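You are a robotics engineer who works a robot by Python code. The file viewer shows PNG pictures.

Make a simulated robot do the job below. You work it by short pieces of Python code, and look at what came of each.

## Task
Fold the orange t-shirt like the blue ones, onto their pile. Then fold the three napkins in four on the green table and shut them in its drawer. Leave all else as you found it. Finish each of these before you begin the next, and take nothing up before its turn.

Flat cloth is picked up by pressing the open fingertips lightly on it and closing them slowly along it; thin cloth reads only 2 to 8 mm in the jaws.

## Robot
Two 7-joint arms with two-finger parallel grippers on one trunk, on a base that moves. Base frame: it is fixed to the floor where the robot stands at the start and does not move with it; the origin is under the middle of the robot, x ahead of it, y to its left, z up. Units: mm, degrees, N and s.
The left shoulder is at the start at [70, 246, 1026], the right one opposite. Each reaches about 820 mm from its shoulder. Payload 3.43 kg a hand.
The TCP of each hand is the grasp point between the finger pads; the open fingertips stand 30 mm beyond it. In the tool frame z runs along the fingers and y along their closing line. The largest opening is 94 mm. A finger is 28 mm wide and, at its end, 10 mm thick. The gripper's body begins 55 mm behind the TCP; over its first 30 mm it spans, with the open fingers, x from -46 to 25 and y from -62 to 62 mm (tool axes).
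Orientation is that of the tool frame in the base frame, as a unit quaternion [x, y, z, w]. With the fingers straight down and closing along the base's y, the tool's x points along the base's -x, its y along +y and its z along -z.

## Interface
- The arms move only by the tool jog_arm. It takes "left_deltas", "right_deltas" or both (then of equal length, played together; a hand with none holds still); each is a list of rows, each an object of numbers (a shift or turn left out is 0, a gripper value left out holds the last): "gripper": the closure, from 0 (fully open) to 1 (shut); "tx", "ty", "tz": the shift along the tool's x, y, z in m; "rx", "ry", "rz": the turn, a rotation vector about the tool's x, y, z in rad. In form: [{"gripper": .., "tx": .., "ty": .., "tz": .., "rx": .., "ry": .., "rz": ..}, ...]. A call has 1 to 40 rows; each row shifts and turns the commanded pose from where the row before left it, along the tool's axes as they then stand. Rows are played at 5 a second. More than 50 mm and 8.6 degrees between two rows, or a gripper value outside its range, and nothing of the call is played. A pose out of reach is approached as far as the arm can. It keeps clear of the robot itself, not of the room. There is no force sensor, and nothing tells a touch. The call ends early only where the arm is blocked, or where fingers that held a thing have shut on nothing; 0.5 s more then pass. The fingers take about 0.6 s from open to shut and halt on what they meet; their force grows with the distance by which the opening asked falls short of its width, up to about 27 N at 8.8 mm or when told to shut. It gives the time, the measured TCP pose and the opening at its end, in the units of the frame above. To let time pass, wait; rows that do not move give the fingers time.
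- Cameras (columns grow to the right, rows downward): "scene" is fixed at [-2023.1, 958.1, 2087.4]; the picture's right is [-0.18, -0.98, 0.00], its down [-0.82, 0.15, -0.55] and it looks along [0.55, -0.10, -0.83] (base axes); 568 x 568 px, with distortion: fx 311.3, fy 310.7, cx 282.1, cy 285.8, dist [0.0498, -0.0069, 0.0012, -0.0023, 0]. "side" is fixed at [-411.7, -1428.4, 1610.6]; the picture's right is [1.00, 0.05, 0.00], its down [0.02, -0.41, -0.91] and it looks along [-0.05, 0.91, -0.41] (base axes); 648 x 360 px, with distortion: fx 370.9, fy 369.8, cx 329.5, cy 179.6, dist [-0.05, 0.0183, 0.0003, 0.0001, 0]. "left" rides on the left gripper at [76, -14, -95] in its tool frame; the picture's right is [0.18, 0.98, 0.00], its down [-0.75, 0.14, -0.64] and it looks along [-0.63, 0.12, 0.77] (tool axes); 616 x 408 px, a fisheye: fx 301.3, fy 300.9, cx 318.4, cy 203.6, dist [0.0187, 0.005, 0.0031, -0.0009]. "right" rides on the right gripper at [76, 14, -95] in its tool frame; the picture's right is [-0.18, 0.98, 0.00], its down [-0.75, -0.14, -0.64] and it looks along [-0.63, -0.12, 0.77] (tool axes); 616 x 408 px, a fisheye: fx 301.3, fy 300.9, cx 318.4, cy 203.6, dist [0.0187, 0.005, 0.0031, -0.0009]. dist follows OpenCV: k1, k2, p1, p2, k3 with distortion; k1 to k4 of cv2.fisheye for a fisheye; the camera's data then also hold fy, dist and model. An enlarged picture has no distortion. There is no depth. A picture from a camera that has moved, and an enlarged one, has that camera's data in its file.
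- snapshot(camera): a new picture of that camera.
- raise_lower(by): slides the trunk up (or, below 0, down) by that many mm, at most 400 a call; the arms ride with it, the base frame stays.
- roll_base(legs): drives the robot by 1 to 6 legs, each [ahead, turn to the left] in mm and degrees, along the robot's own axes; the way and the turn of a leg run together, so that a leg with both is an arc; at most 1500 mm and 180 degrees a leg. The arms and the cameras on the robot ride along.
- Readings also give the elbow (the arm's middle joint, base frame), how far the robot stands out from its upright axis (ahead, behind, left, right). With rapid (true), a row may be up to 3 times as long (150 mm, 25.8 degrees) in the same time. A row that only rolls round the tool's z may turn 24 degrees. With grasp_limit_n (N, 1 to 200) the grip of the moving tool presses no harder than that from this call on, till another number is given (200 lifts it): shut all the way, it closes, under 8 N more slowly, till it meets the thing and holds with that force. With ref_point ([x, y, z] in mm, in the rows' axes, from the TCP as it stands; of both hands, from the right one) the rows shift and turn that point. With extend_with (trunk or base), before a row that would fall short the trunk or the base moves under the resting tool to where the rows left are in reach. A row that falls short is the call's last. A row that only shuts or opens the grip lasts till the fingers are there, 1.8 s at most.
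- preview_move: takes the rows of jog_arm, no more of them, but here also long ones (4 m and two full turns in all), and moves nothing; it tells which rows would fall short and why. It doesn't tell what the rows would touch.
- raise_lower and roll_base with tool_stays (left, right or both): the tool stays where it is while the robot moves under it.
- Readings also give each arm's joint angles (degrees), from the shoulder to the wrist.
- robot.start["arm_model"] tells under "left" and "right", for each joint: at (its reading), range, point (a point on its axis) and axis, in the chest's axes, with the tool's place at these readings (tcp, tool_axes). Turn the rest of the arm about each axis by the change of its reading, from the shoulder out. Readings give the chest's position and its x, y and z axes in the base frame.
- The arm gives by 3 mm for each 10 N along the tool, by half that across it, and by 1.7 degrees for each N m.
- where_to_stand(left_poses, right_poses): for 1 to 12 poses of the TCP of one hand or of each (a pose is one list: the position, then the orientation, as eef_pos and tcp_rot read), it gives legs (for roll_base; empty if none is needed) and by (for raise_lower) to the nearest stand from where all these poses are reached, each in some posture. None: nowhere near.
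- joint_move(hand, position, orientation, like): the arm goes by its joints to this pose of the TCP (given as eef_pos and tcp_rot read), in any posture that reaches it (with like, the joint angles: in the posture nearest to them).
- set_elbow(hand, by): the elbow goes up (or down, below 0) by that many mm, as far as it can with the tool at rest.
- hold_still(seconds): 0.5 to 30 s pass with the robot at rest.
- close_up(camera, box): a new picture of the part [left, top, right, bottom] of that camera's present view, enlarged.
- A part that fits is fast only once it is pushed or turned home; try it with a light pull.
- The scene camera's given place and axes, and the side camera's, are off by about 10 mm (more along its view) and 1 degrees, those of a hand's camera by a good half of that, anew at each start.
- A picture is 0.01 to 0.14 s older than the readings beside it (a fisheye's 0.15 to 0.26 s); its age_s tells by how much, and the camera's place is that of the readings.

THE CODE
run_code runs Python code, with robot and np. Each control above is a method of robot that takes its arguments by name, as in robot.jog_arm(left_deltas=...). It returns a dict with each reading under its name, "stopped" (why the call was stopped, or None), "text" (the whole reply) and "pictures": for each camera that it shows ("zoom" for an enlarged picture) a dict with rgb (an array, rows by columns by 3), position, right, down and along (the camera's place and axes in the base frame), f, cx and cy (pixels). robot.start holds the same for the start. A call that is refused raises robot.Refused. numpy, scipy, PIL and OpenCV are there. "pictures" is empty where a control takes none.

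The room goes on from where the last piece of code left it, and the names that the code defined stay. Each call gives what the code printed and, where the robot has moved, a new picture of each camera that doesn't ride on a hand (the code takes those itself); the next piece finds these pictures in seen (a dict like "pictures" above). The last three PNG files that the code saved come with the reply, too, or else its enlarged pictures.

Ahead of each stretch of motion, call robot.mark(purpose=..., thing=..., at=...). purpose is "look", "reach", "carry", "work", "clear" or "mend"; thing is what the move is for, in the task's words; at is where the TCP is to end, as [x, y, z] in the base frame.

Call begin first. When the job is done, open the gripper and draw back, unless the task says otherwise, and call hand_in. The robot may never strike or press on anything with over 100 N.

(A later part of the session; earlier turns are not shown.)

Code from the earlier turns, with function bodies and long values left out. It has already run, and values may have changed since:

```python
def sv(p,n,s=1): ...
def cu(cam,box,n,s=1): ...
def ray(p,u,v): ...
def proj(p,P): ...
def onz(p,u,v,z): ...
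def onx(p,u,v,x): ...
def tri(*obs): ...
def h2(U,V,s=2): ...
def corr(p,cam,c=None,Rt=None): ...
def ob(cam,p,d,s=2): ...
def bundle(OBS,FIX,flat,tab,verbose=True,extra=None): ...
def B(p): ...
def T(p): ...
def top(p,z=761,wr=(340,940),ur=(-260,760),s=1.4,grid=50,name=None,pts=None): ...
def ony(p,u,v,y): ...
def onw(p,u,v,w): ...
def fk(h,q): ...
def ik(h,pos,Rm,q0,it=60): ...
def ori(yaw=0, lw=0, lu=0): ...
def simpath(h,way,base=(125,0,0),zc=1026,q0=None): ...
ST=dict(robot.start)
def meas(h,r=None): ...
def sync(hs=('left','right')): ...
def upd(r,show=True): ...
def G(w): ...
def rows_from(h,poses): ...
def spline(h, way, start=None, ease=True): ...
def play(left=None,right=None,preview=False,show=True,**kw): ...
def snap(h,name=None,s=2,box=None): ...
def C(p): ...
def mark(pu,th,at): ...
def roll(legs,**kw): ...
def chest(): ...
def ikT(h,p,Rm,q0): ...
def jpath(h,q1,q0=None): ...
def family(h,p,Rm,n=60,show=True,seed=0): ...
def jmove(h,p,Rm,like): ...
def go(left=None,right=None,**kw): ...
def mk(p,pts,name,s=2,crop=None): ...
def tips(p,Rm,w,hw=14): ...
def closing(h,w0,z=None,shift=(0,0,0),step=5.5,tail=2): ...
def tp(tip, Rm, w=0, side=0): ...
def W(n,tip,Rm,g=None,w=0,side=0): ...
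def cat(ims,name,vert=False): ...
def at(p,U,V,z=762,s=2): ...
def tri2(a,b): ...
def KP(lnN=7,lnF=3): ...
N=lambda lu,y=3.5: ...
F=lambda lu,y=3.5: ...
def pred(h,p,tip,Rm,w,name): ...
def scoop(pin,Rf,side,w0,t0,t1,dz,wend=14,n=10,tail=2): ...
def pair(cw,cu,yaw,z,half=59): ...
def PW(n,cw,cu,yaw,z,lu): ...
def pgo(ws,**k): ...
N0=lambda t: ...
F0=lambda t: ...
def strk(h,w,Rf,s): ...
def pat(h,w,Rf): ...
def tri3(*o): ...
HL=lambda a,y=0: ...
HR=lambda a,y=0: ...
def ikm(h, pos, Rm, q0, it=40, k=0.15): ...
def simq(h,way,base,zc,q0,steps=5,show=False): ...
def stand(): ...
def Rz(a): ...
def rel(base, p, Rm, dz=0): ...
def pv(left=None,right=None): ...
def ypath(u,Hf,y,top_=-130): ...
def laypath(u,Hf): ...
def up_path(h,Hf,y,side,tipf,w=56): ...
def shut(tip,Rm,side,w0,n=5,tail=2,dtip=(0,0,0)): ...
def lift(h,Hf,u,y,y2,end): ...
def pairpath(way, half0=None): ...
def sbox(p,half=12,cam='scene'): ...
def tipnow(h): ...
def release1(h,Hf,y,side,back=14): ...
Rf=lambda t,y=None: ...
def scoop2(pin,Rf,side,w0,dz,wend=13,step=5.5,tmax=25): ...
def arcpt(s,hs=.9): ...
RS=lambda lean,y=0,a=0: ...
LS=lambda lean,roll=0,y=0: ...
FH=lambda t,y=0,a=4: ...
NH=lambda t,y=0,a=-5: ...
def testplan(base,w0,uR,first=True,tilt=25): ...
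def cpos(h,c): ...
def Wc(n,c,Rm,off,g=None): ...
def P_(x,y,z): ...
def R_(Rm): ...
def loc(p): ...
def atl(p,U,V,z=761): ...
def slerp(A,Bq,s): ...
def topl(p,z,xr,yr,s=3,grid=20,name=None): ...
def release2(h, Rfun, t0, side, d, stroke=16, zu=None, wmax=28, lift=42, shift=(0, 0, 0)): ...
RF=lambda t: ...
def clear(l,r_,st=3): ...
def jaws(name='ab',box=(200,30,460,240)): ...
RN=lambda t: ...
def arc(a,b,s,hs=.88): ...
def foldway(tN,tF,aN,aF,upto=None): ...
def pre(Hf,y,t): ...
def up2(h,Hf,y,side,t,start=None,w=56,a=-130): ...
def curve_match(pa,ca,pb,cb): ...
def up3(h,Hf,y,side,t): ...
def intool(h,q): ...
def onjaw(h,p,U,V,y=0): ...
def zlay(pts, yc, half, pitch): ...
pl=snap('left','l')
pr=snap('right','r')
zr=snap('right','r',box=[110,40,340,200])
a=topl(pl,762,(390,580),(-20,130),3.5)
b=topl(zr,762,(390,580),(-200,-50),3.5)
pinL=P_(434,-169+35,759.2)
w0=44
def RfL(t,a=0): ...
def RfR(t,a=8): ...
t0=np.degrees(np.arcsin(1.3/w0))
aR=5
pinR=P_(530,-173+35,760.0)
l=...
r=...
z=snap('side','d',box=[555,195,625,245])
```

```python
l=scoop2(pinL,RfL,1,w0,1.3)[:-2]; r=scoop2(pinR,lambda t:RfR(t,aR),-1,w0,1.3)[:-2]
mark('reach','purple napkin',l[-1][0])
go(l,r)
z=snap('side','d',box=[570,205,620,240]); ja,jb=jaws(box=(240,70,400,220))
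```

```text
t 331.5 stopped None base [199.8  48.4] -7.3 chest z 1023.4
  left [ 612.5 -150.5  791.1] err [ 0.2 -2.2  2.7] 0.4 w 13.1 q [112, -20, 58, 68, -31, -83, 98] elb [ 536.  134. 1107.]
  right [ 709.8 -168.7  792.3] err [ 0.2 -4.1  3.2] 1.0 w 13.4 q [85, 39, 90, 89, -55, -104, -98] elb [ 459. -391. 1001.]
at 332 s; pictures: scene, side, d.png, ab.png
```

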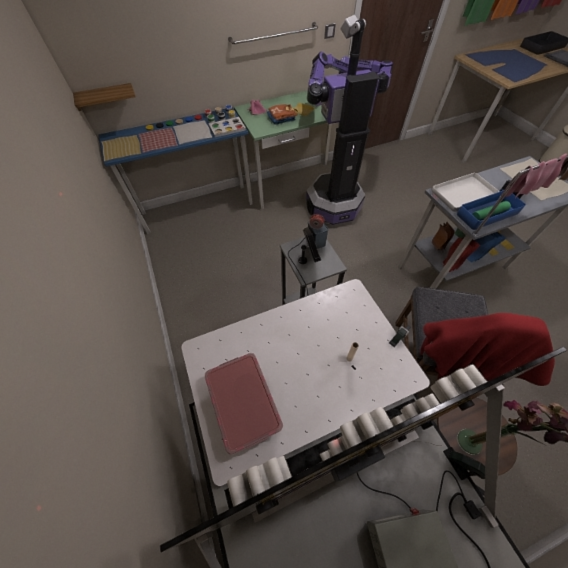

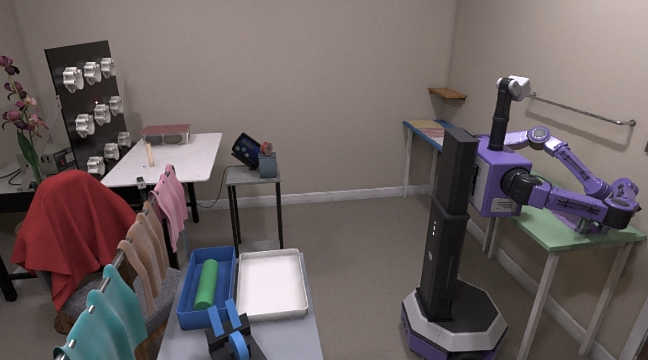

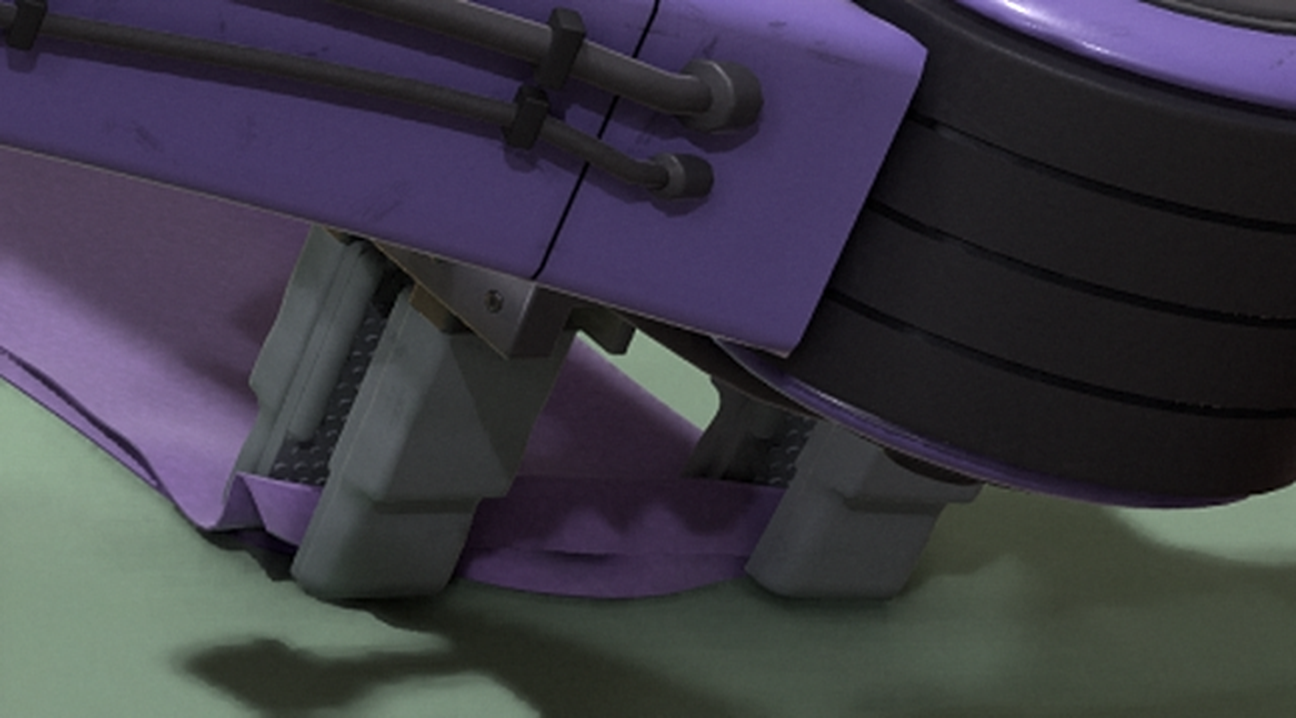

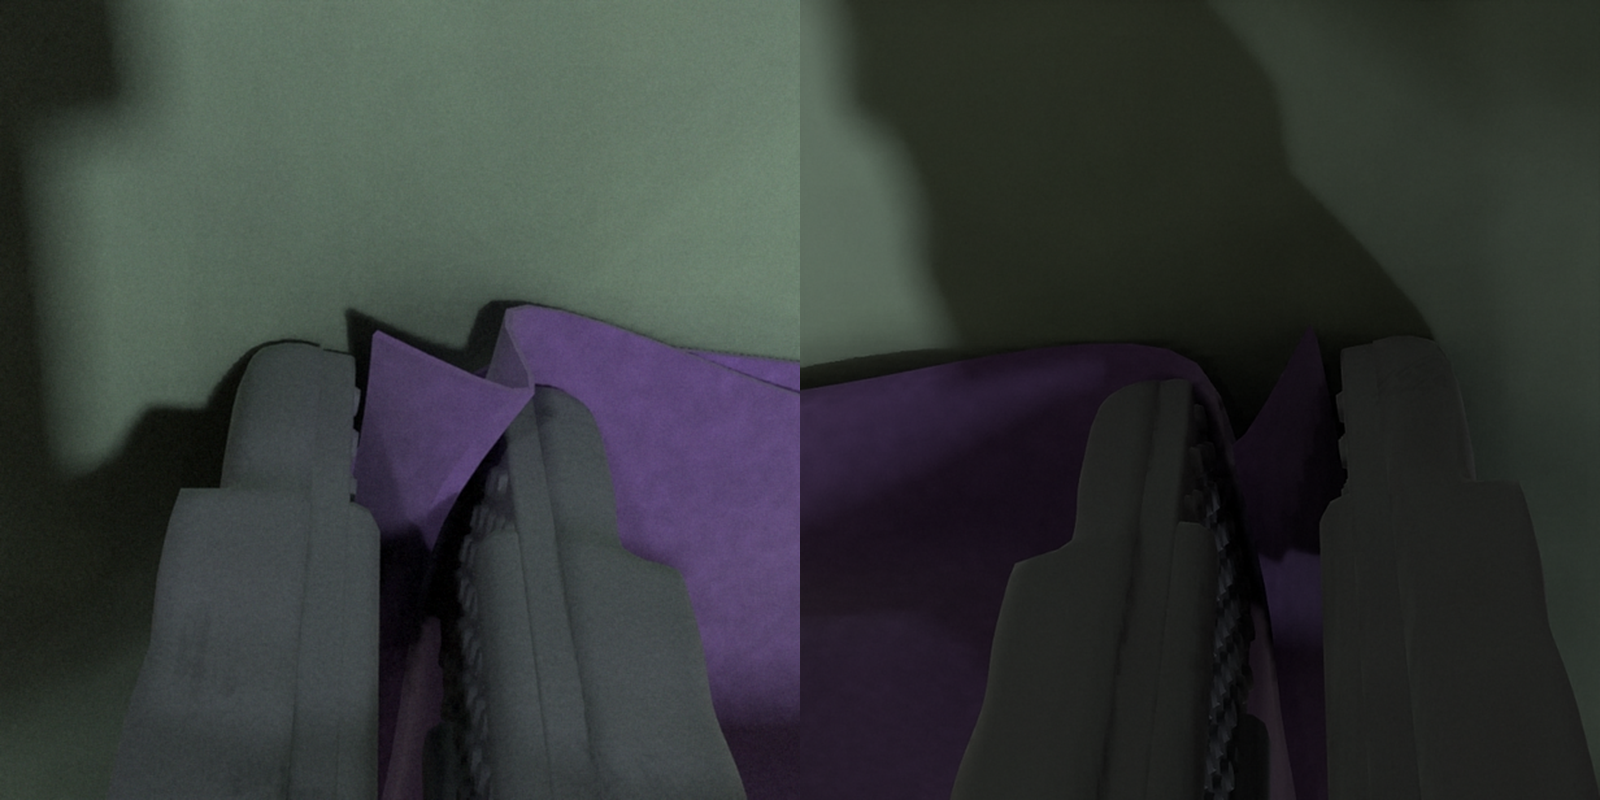

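```python
tt=5.7
def closelift(pin,Rf,side):
    p=np.array(pin,float)
    return [(tp(p+[0,0,3],Rf(tt),13,side),Rf(tt),G(13)),(tp(p+[0,0,4.5],Rf(tt),6,side),Rf(tt),1.0),(tp(p+[0,0,5],Rf(tt),4,side),Rf(tt),1.0)]
l=closelift(pinL,RfL,1); r=closelift(pinR,lambda t:RfR(t,aR),-1)
A_L=np.array([434,-136,764.]); A_R=np.array([530,-139,765.]); B_L=np.array([434,52,775.]); B_R=np.array([530,56,775.])
def arcway(A,Bq,ss,Hf,tilts,a,ns): return [W(n,P_(*arc(A,Bq,s,.75)),R_(Hf(t,0,aa)),1.0) for s,t,aa,n in zip(ss,tilts,a,ns)]
l+=spline('left',arcway(A_L,B_L,(.12,.3,.5),NH,(-8,-8,0),(0,-3,-6),(3,3,4)),start=l[-1])
r+=spline('right',arcway(A_R,B_R,(.12,.3,.5),FH,(-8,-8,0),(5,6,6),(3,3,4)),start=r[-1])
mark('work','purple napkin',l[-1][0])
go(l,r)
z=snap('side','d',box=[555,190,625,240]); ja,jb=jaws(box=(170,30,490,260)); pl=snap('left'); pr=snap('right')
```

```text
t 334.8 stopped None base [199.8  48.4] -7.2 chest z 1024.4
  left [623. -48. 870.] err [ 1.2 -0.7  0.2] 0.3 w 3.8 q [127, 6, 60, 100, -39, -74, 99] elb [ 540.  257. 1189.]
  right [724.5 -60.5 873.2] err [ 1.1 -0.9  0.2] 0.3 w 4.5 q [96, 19, 88, 77, -41, -116, -83] elb [ 509. -303. 1053.]
at 335 s; pictures: scene, side, d.png, ab.png
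```

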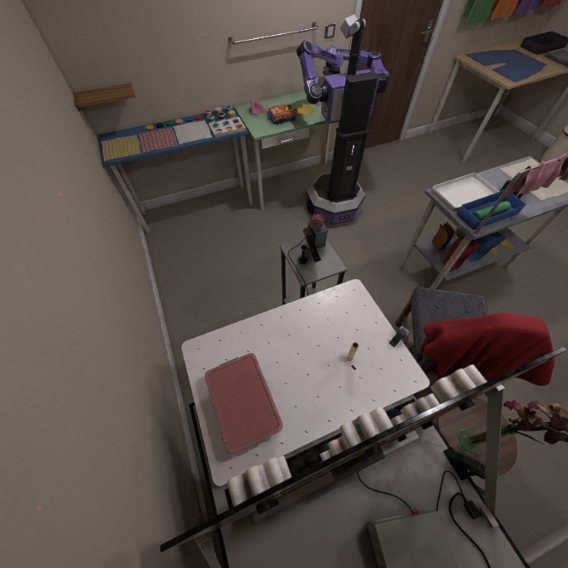

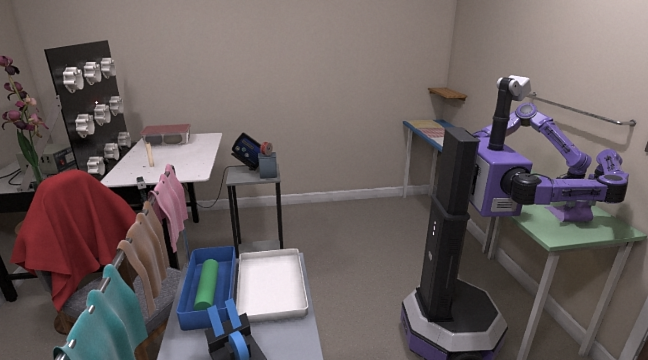

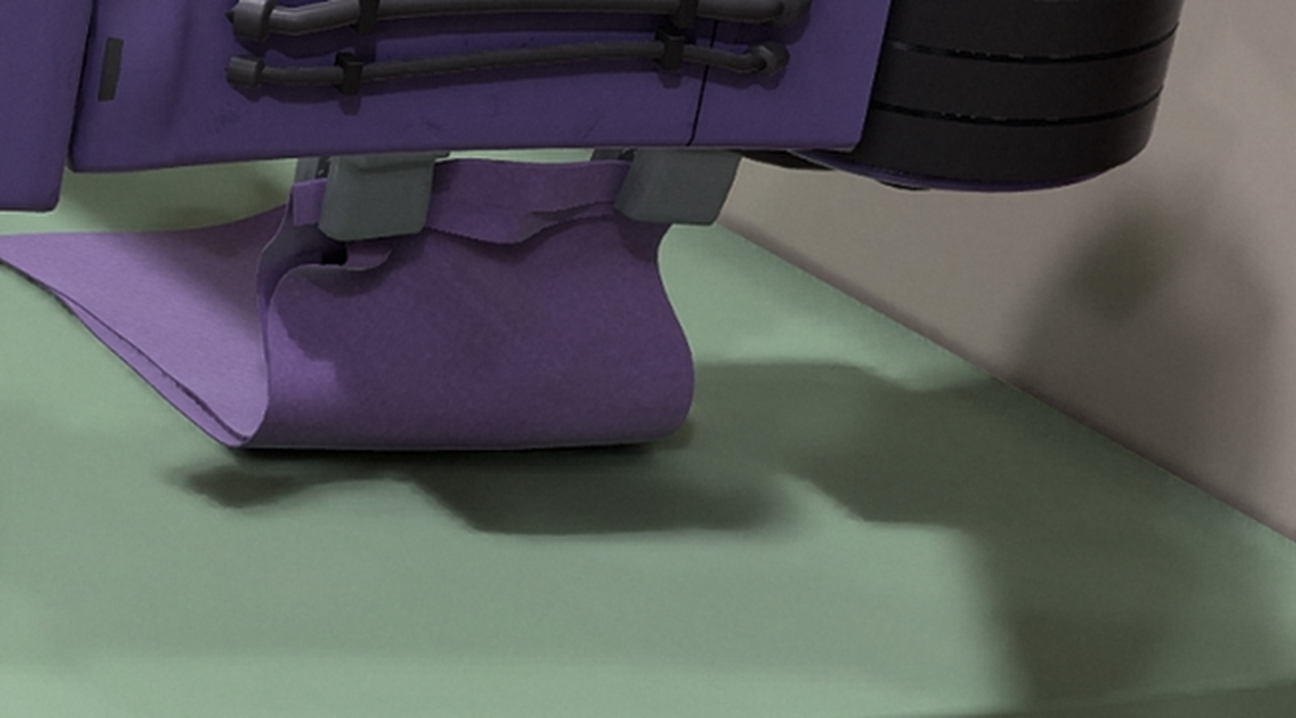

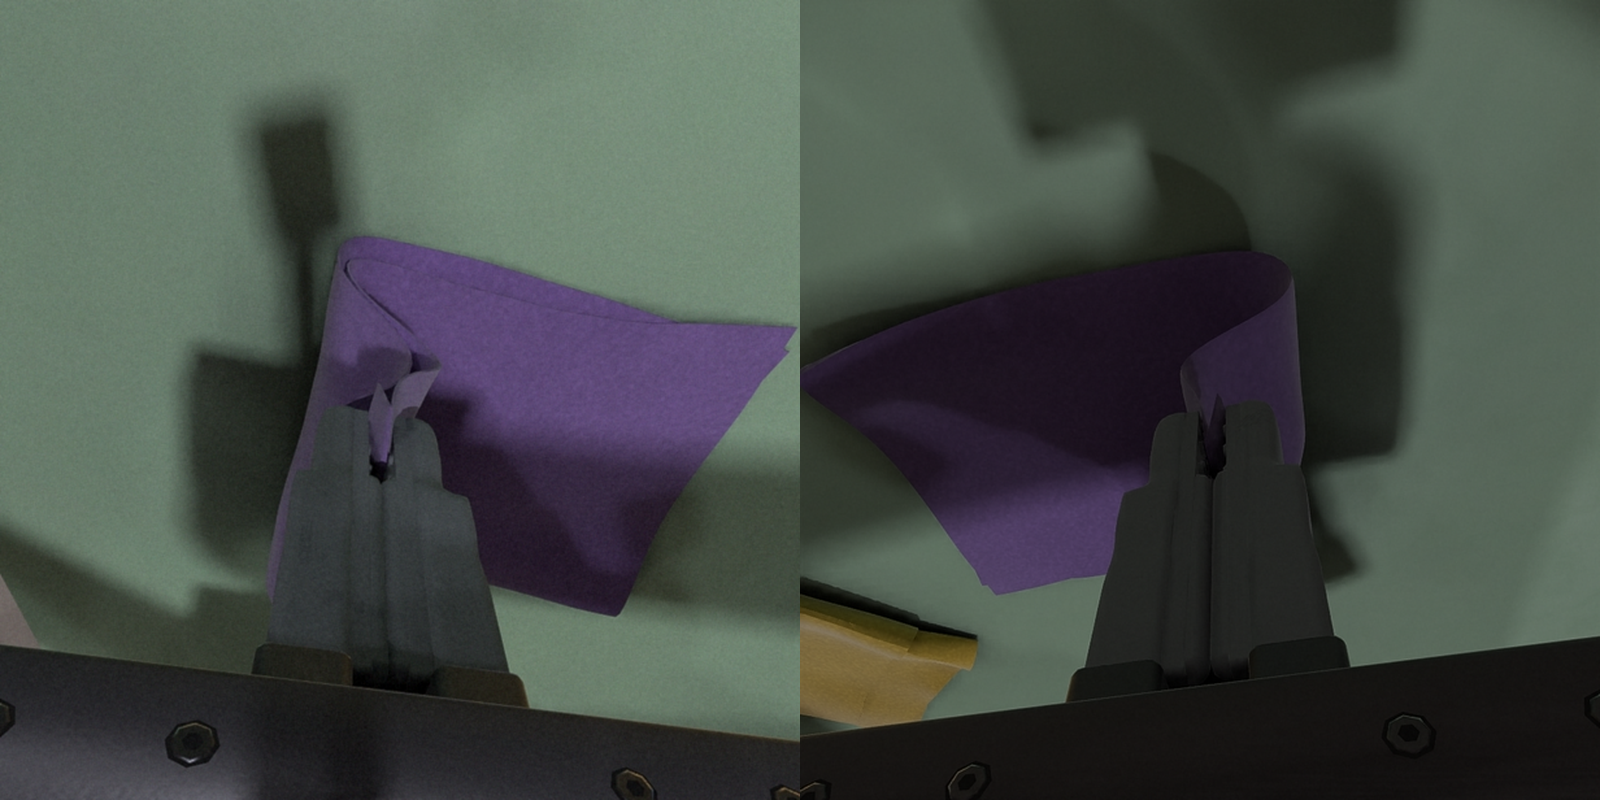

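```python
z=snap('side','d',box=[563,197,592,217]); a=snap('left','l',box=[290,70,390,190])
print(atl(pl,*(2*np.array(proj(C(pl),B(np.array([P_(412,104,762)])))[0]))))
print(atl(ja,797*1.54,326*1.54,763),atl(ja,789*1.54,351*1.54,761),atl(ja,620*1.54,615*1.54,772),atl(jb,197*1.54,595*1.54,763),atl(jb,0,385*1.54,772))
```

```text
[412.2 104.4 761. ]
[410.  94. 763.] [418.9  98.9 761. ] [549.4 102.7 772. ] [410.8  95.5 763. ] [537.5 104.1 772. ]
at 335 s; pictures: d.png, l.png
```

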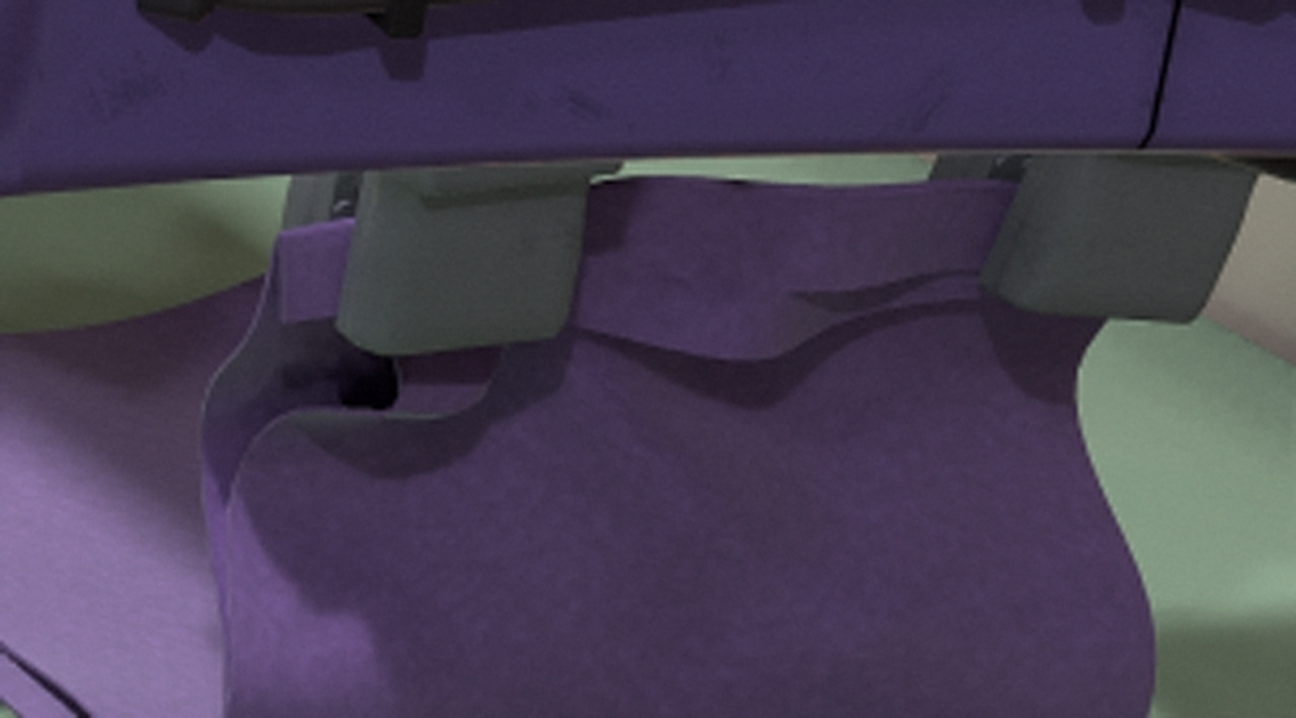

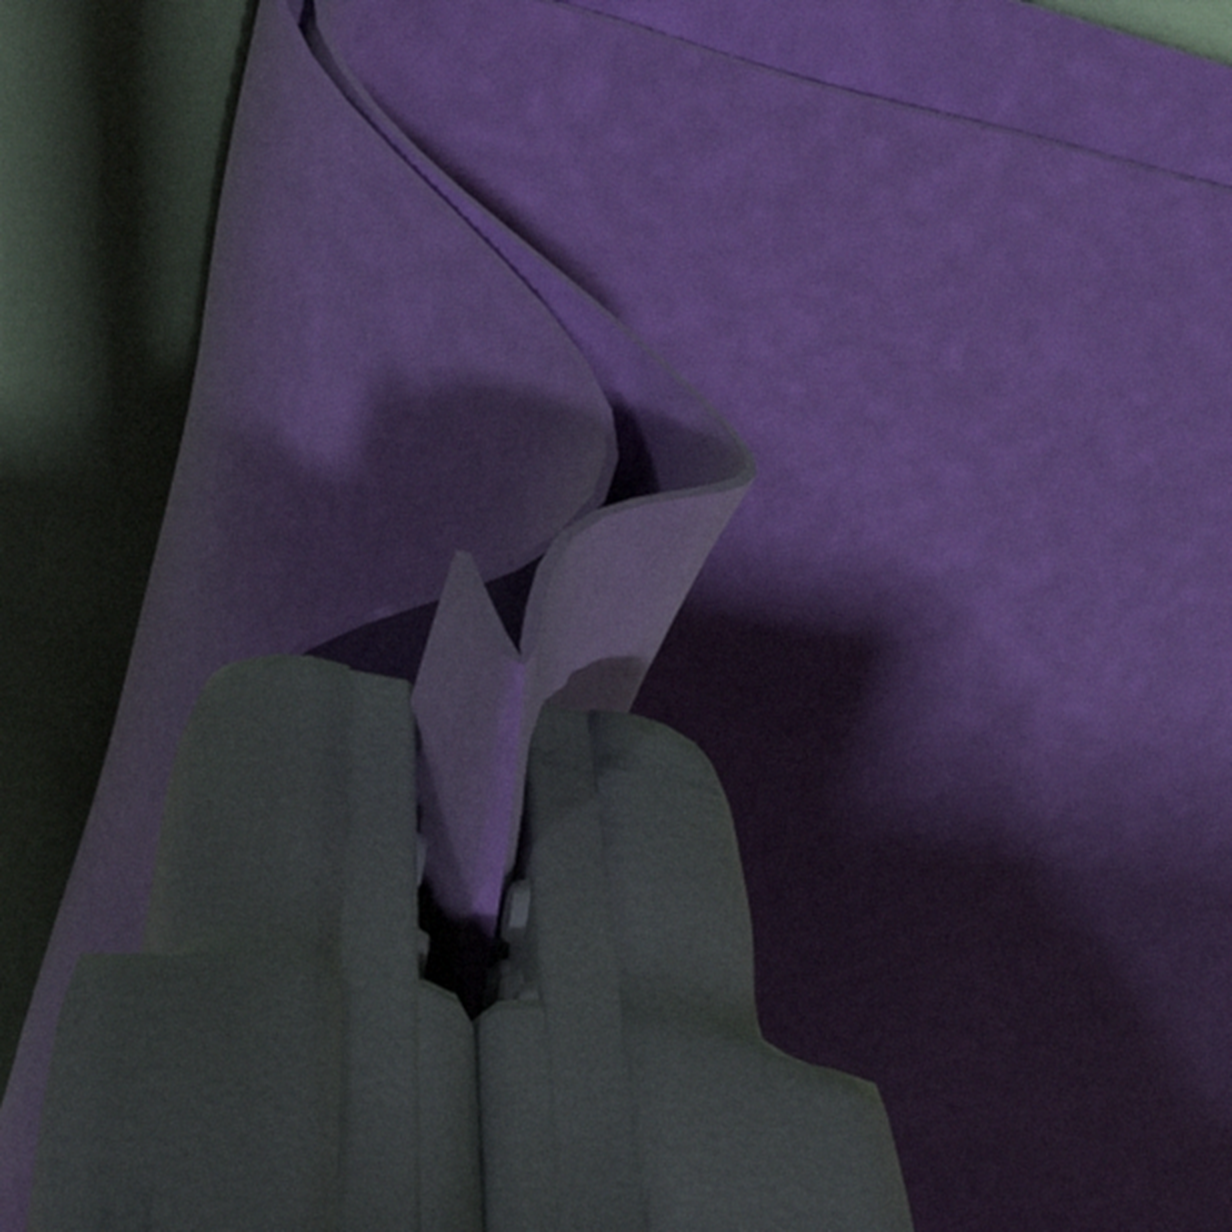

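```python
l=spline('left',[W(4,P_(433,5,828),R_(NH(10,0,-6))),W(3,P_(432,31,800),R_(NH(17,0,-5))),W(4,P_(432,41,778),R_(NH(20,0,-4)))])
r=spline('right',[W(4,P_(529,12,829),R_(FH(10,0,5))),W(3,P_(528,43,801),R_(FH(17,0,4))),W(4,P_(528,54,778),R_(FH(20,0,4)))])
mark('work','purple napkin',l[-1][0])
go(l,r)
z=snap('side','d',box=[545,190,615,240]); ja,jb=jaws(box=(150,30,510,290)); zs=snap('scene','s',box=[296,95,326,125])
```

```text
t 337.7 stopped None base [199.8  48.4] -7.2 chest z 1024.5
  left [633.9  45.4 805.9] err [ 1.3  0.1 -0.2] 0.3 w 3.8 q [118, 36, 54, 118, -62, -50, 85] elb [ 547.  403. 1128.]
  right [734.7  45.7 806.4] err [1.  0.  0.3] 0.2 w 4.5 q [92, -17, 75, 41, -41, -125, -78] elb [ 519. -125. 1027.]
at 338 s; pictures: scene, side, d.png, ab.png, s.png
```

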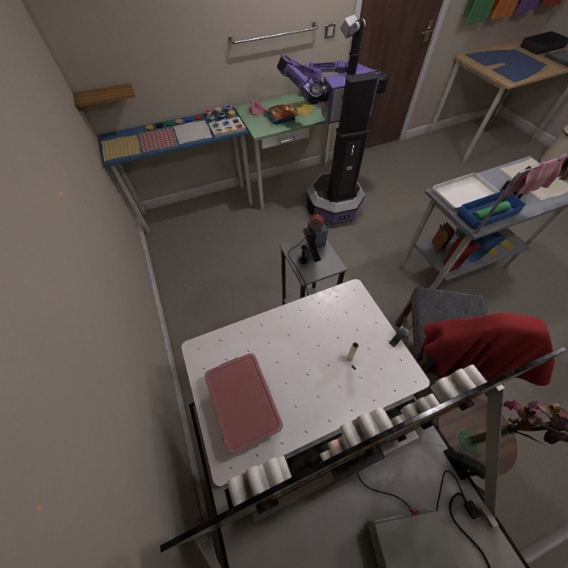

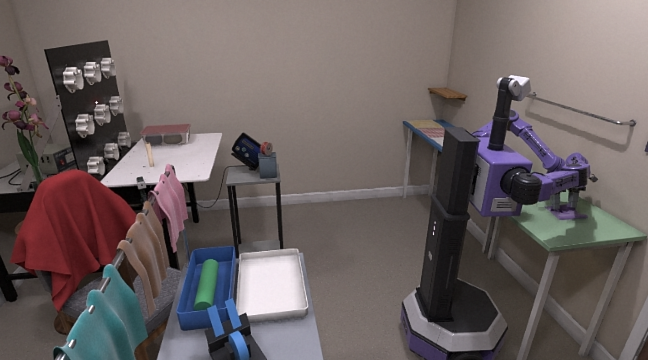

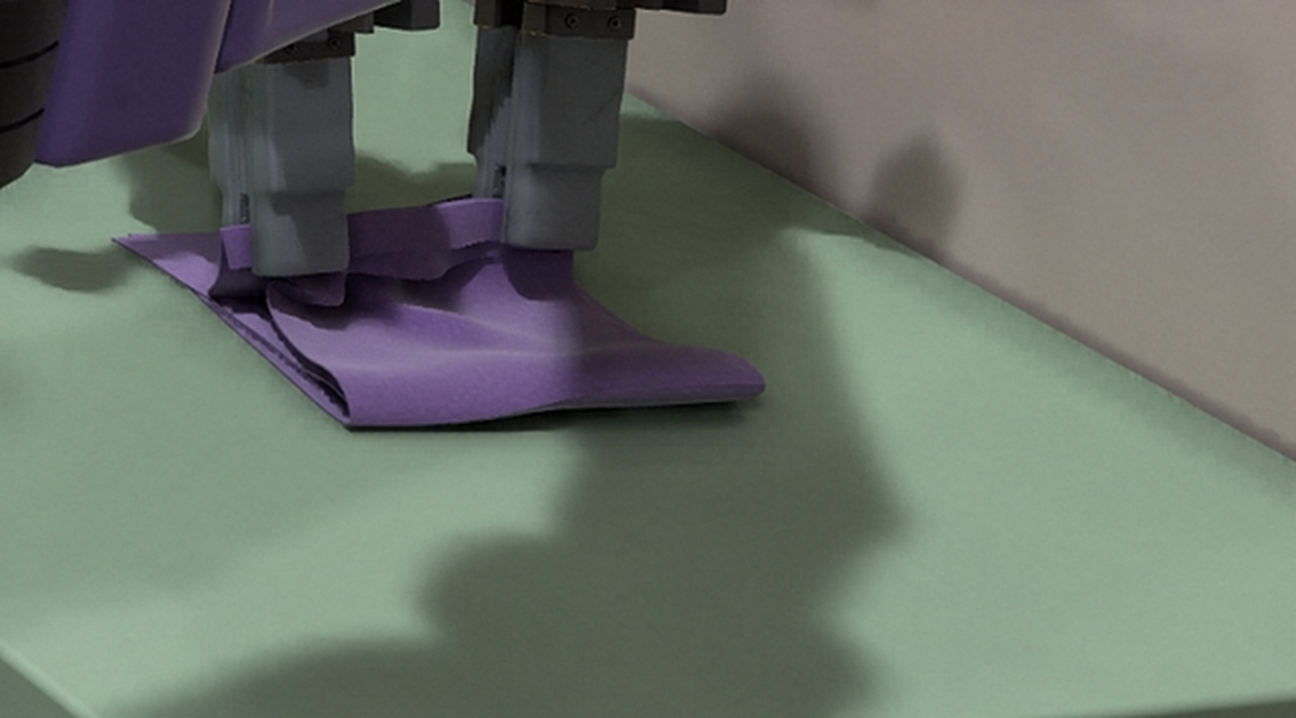

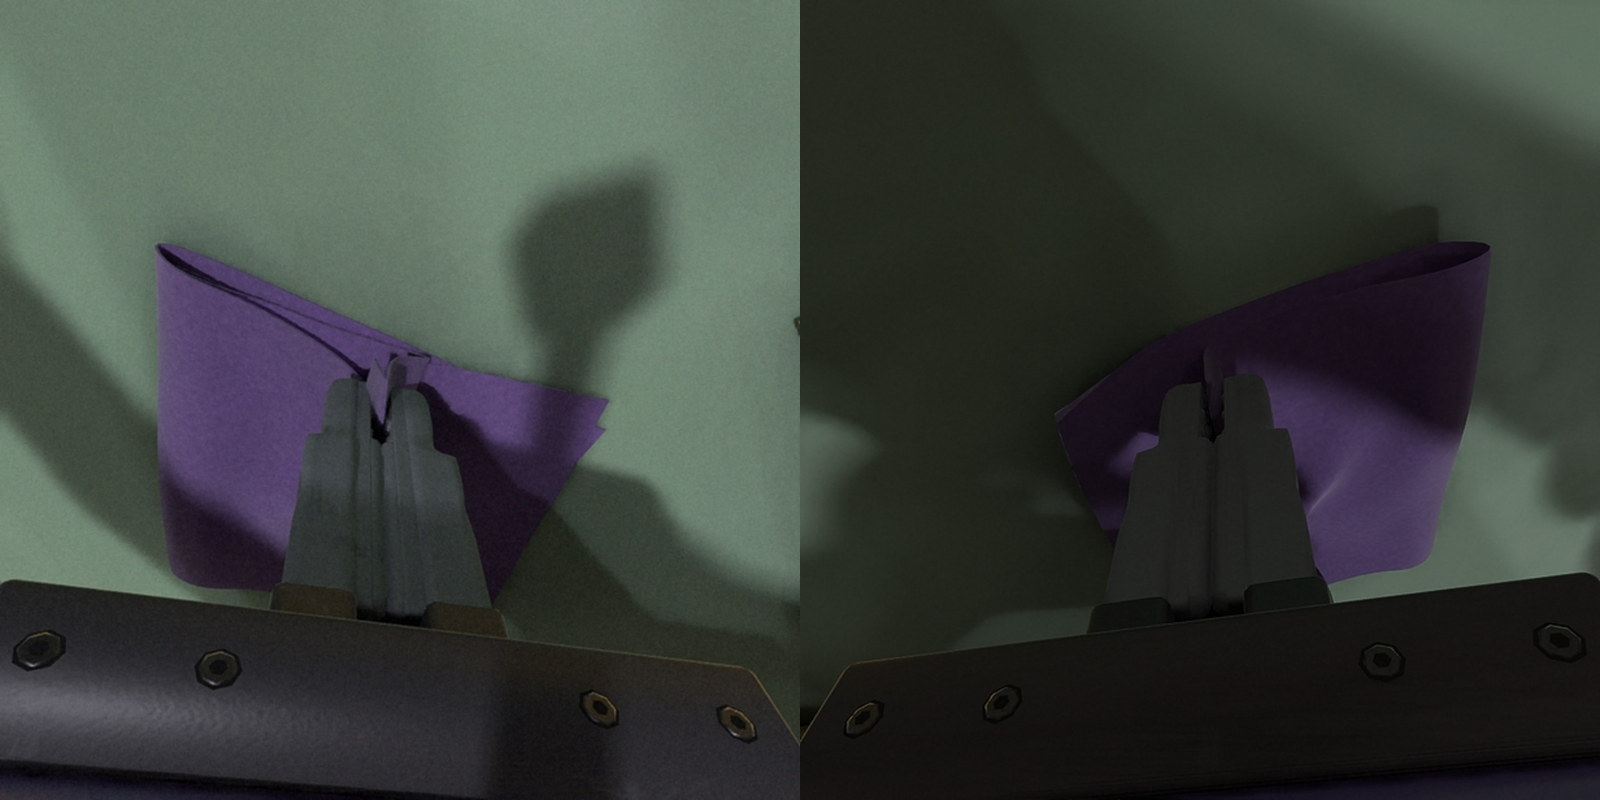

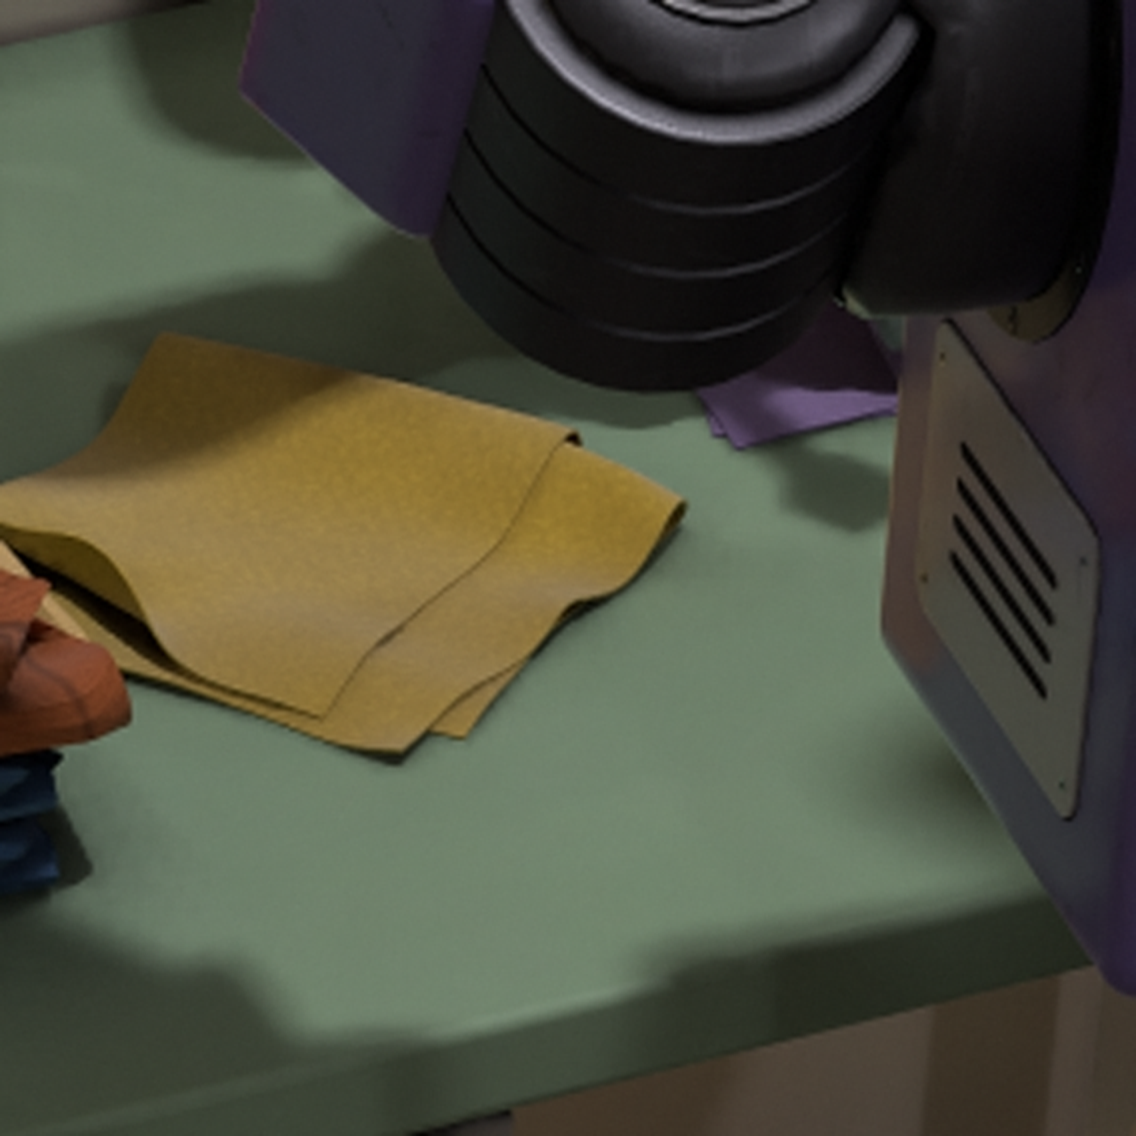

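```python
k=1.54
print('spine near',loc(tri2((ja,158*k,244*k),(z,349,427))[0]),'far',loc(tri2((jb,690*k,245*k),(z,765,386))[0]))
print('ends',atl(ja,608*k,400*k,763),atl(ja,605*k,430*k,761),atl(jb,256*k,412*k,770))
print('apex',loc(tri2((ja,431*k,356*k),(z,210,294))[0]))
z=snap('side','d',box=[552,200,576,220]); a=snap('left','l',box=[270,60,400,190])
```

```text
spine near [411.  -36.2 761.2] far [549.  -34.7 772.7]
ends [409.8  96.1 763. ] [418.7  99.8 761. ] [545.4  94.3 770. ]
apex [415.3  49.5 763.1]
at 338 s; pictures: d.png, l.png
```

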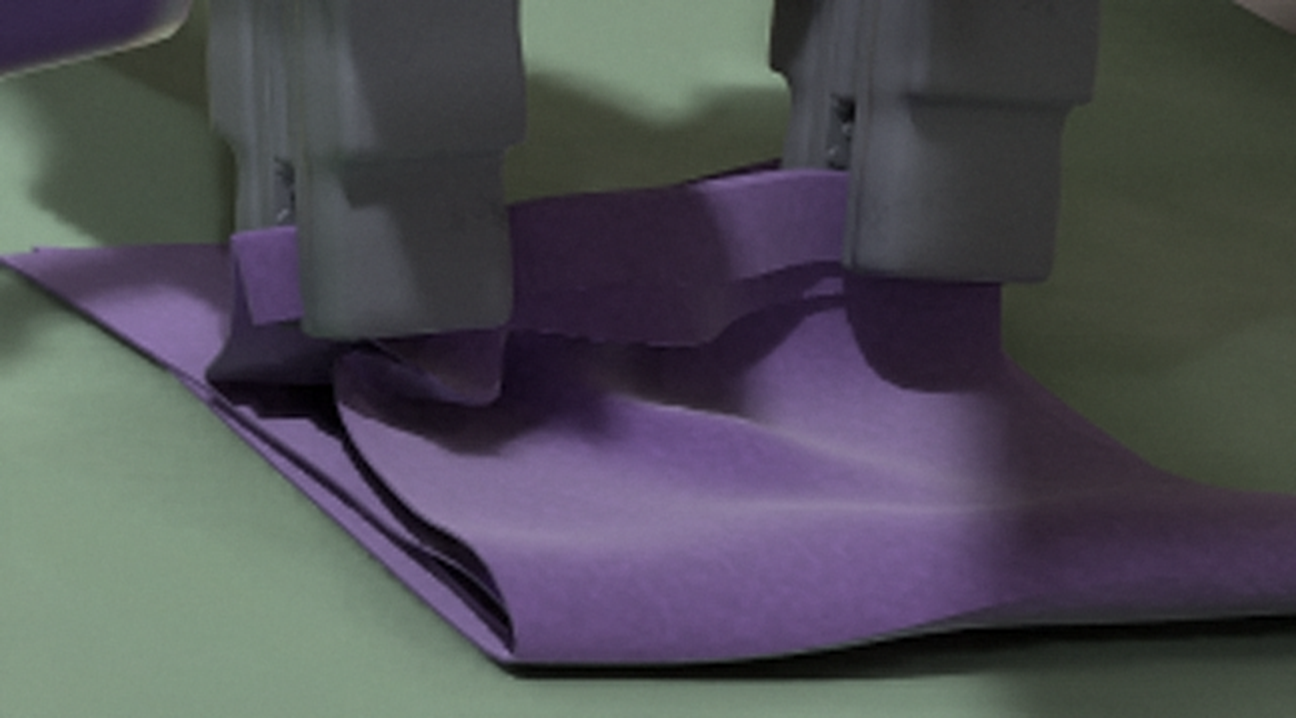

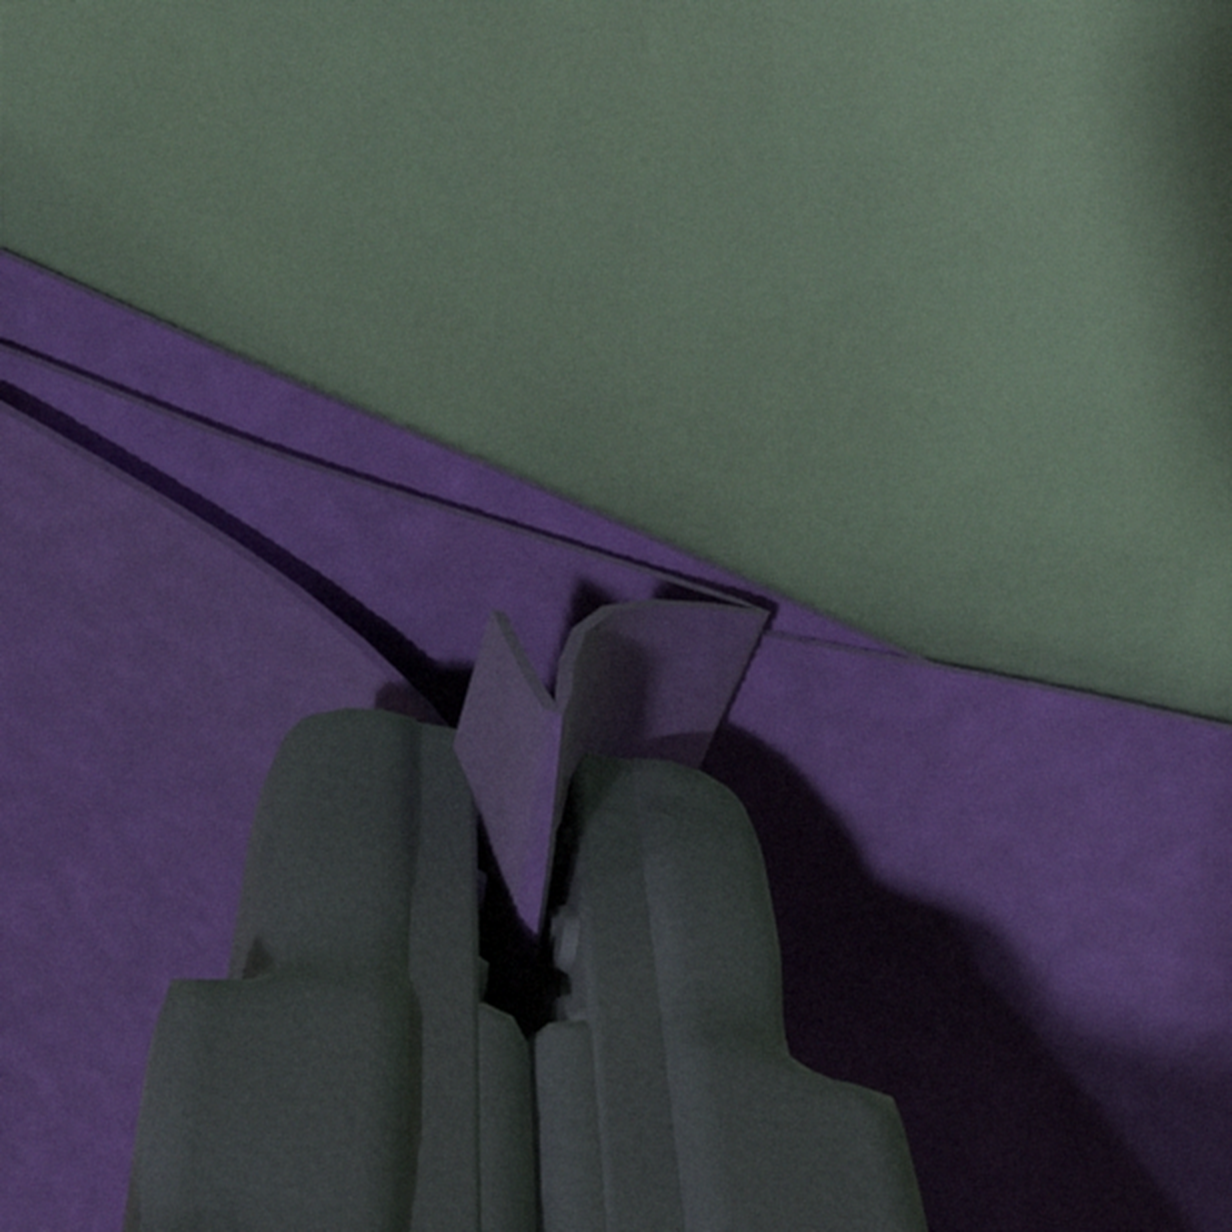

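```python
def openup(h,Hf,a,side,wmax=40,z=777):
    t=loc(tipnow(h)); q=lambda dy,zz:P_(t[0],t[1]+dy,zz)
    return spline(h,[W(2,q(0,t[2]),R_(Hf(12,0,a)),G(16),16,side),W(3,q(3,z),R_(Hf(3,0,a)),G(wmax),wmax,side)])
l=openup('left',NH,-4,-1); r=openup('right',FH,4,1)
mark('clear','purple napkin',l[-1][0])
go(l,r)
z=snap('side','d',box=[548,195,590,228]); ja,jb=jaws(box=(200,50,460,250))
```

```text
t 339.0 stopped None base [199.8  48.4] -7.2 chest z 1023.7
  left [635.8  59.2 806.1] err [ 1.4 -0.3  0.3] 0.4 w 39.7 q [124, 24, 51, 115, -55, -63, 93] elb [ 548.  354. 1162.]
  right [736.8  59.2 806.4] err [ 1.3 -0.7  0.6] 0.4 w 39.7 q [90, -6, 84, 56, -49, -109, -84] elb [ 528. -182. 1022.]
at 339 s; pictures: scene, side, d.png, ab.png
```

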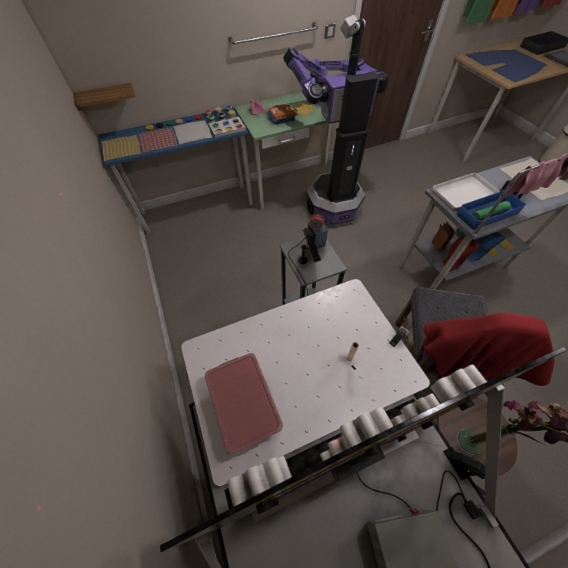

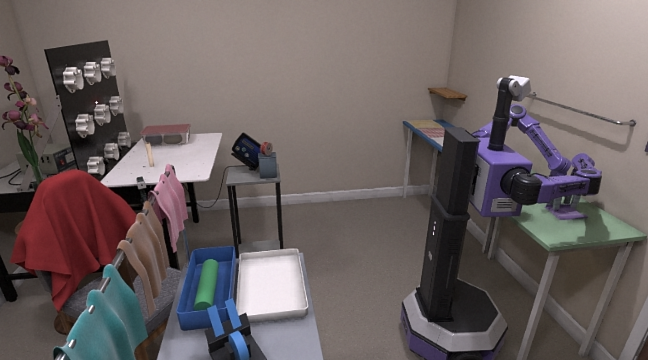

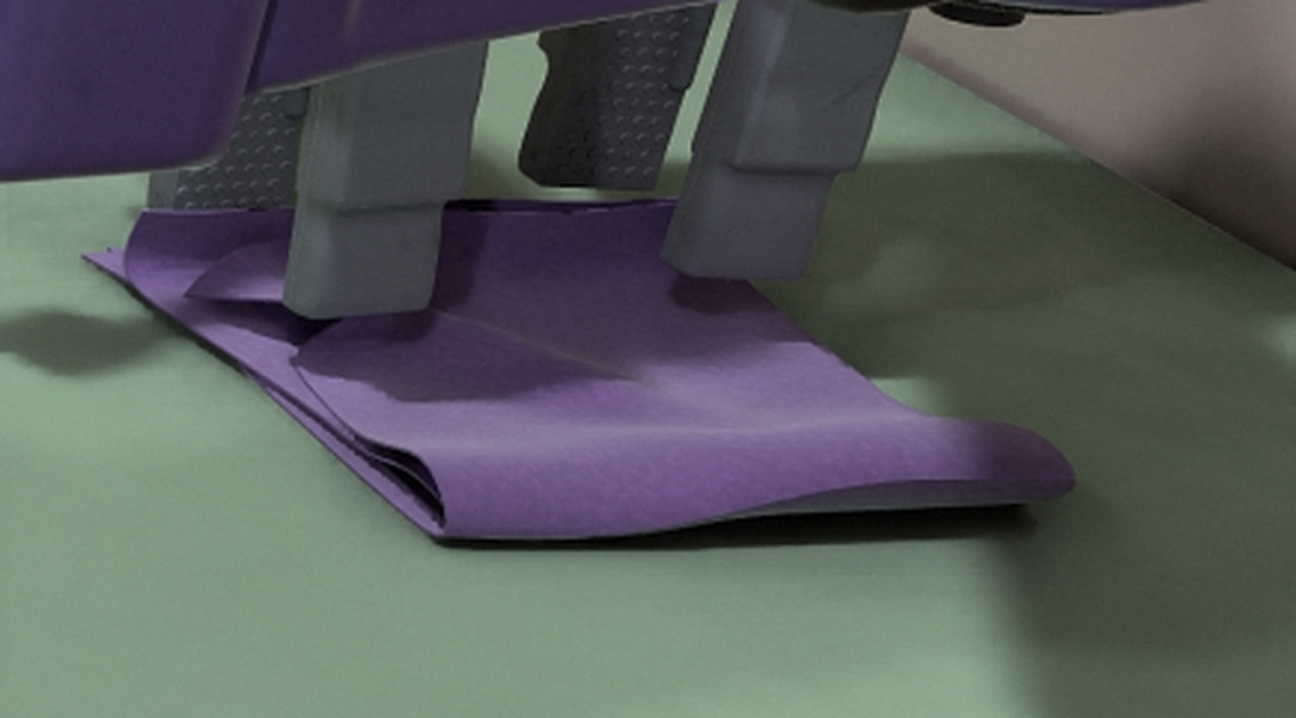

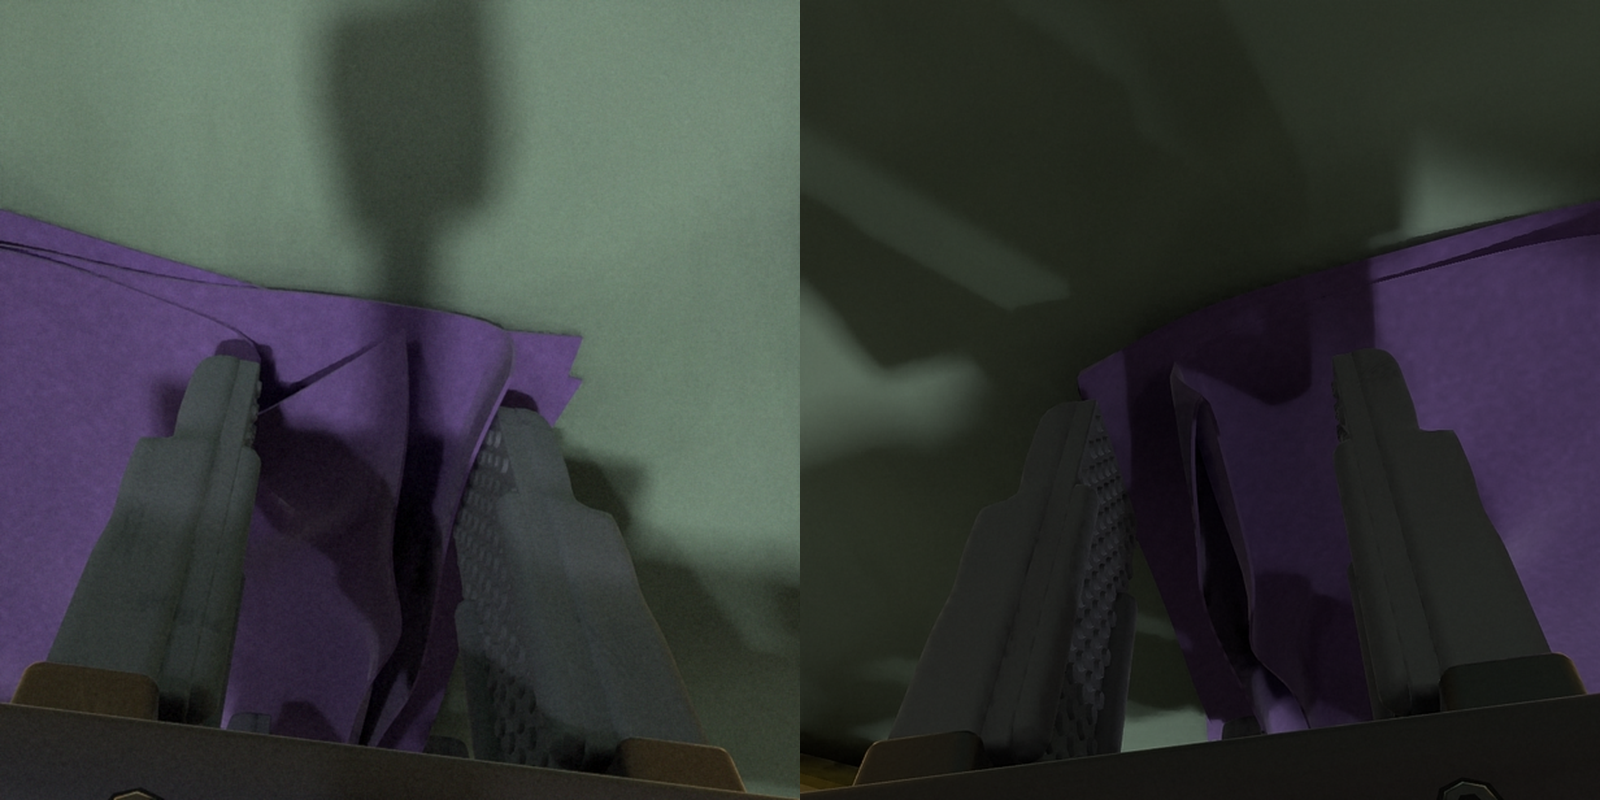

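```python
l=spline('left',[W(2,P_(431,54,772),R_(NH(2,0,-4)),G(40),40,-1),W(5,P_(429,90,770.5),R_(NH(0,0,-4)),G(36),36,-1),W(4,P_(429,94,825),R_(NH(0,0,-4)),G(36),36,-1)])
r=spline('right',[W(2,P_(528,64,774),R_(FH(2,0,4)),G(40),40,1),W(5,P_(527,96,772),R_(FH(0,0,4)),G(36),36,1),W(4,P_(527,98,825),R_(FH(0,0,4)),G(36),36,1)])
mark('work','purple napkin',l[6][0])
go(l,r)
z=snap('side','d',box=[545,192,595,230]); pl=snap('left','l'); pr=snap('right','r')
```

```text
t 341.7 stopped None base [199.8  48.4] -7.2 chest z 1024.2
  left [637.6 106.3 855.2] err [0.4 0.2 0.3] 0.3 w 36.5 q [133, 32, 50, 119, -48, -72, 90] elb [ 519.  395. 1185.]
  right [739.8  96.7 855.3] err [ 0.7 -0.4  0.4] 0.4 w 36.5 q [95, -12, 86, 48, -44, -111, -84] elb [ 523. -152. 1045.]
at 342 s; pictures: scene, side, d.png, l.png, r.png
```

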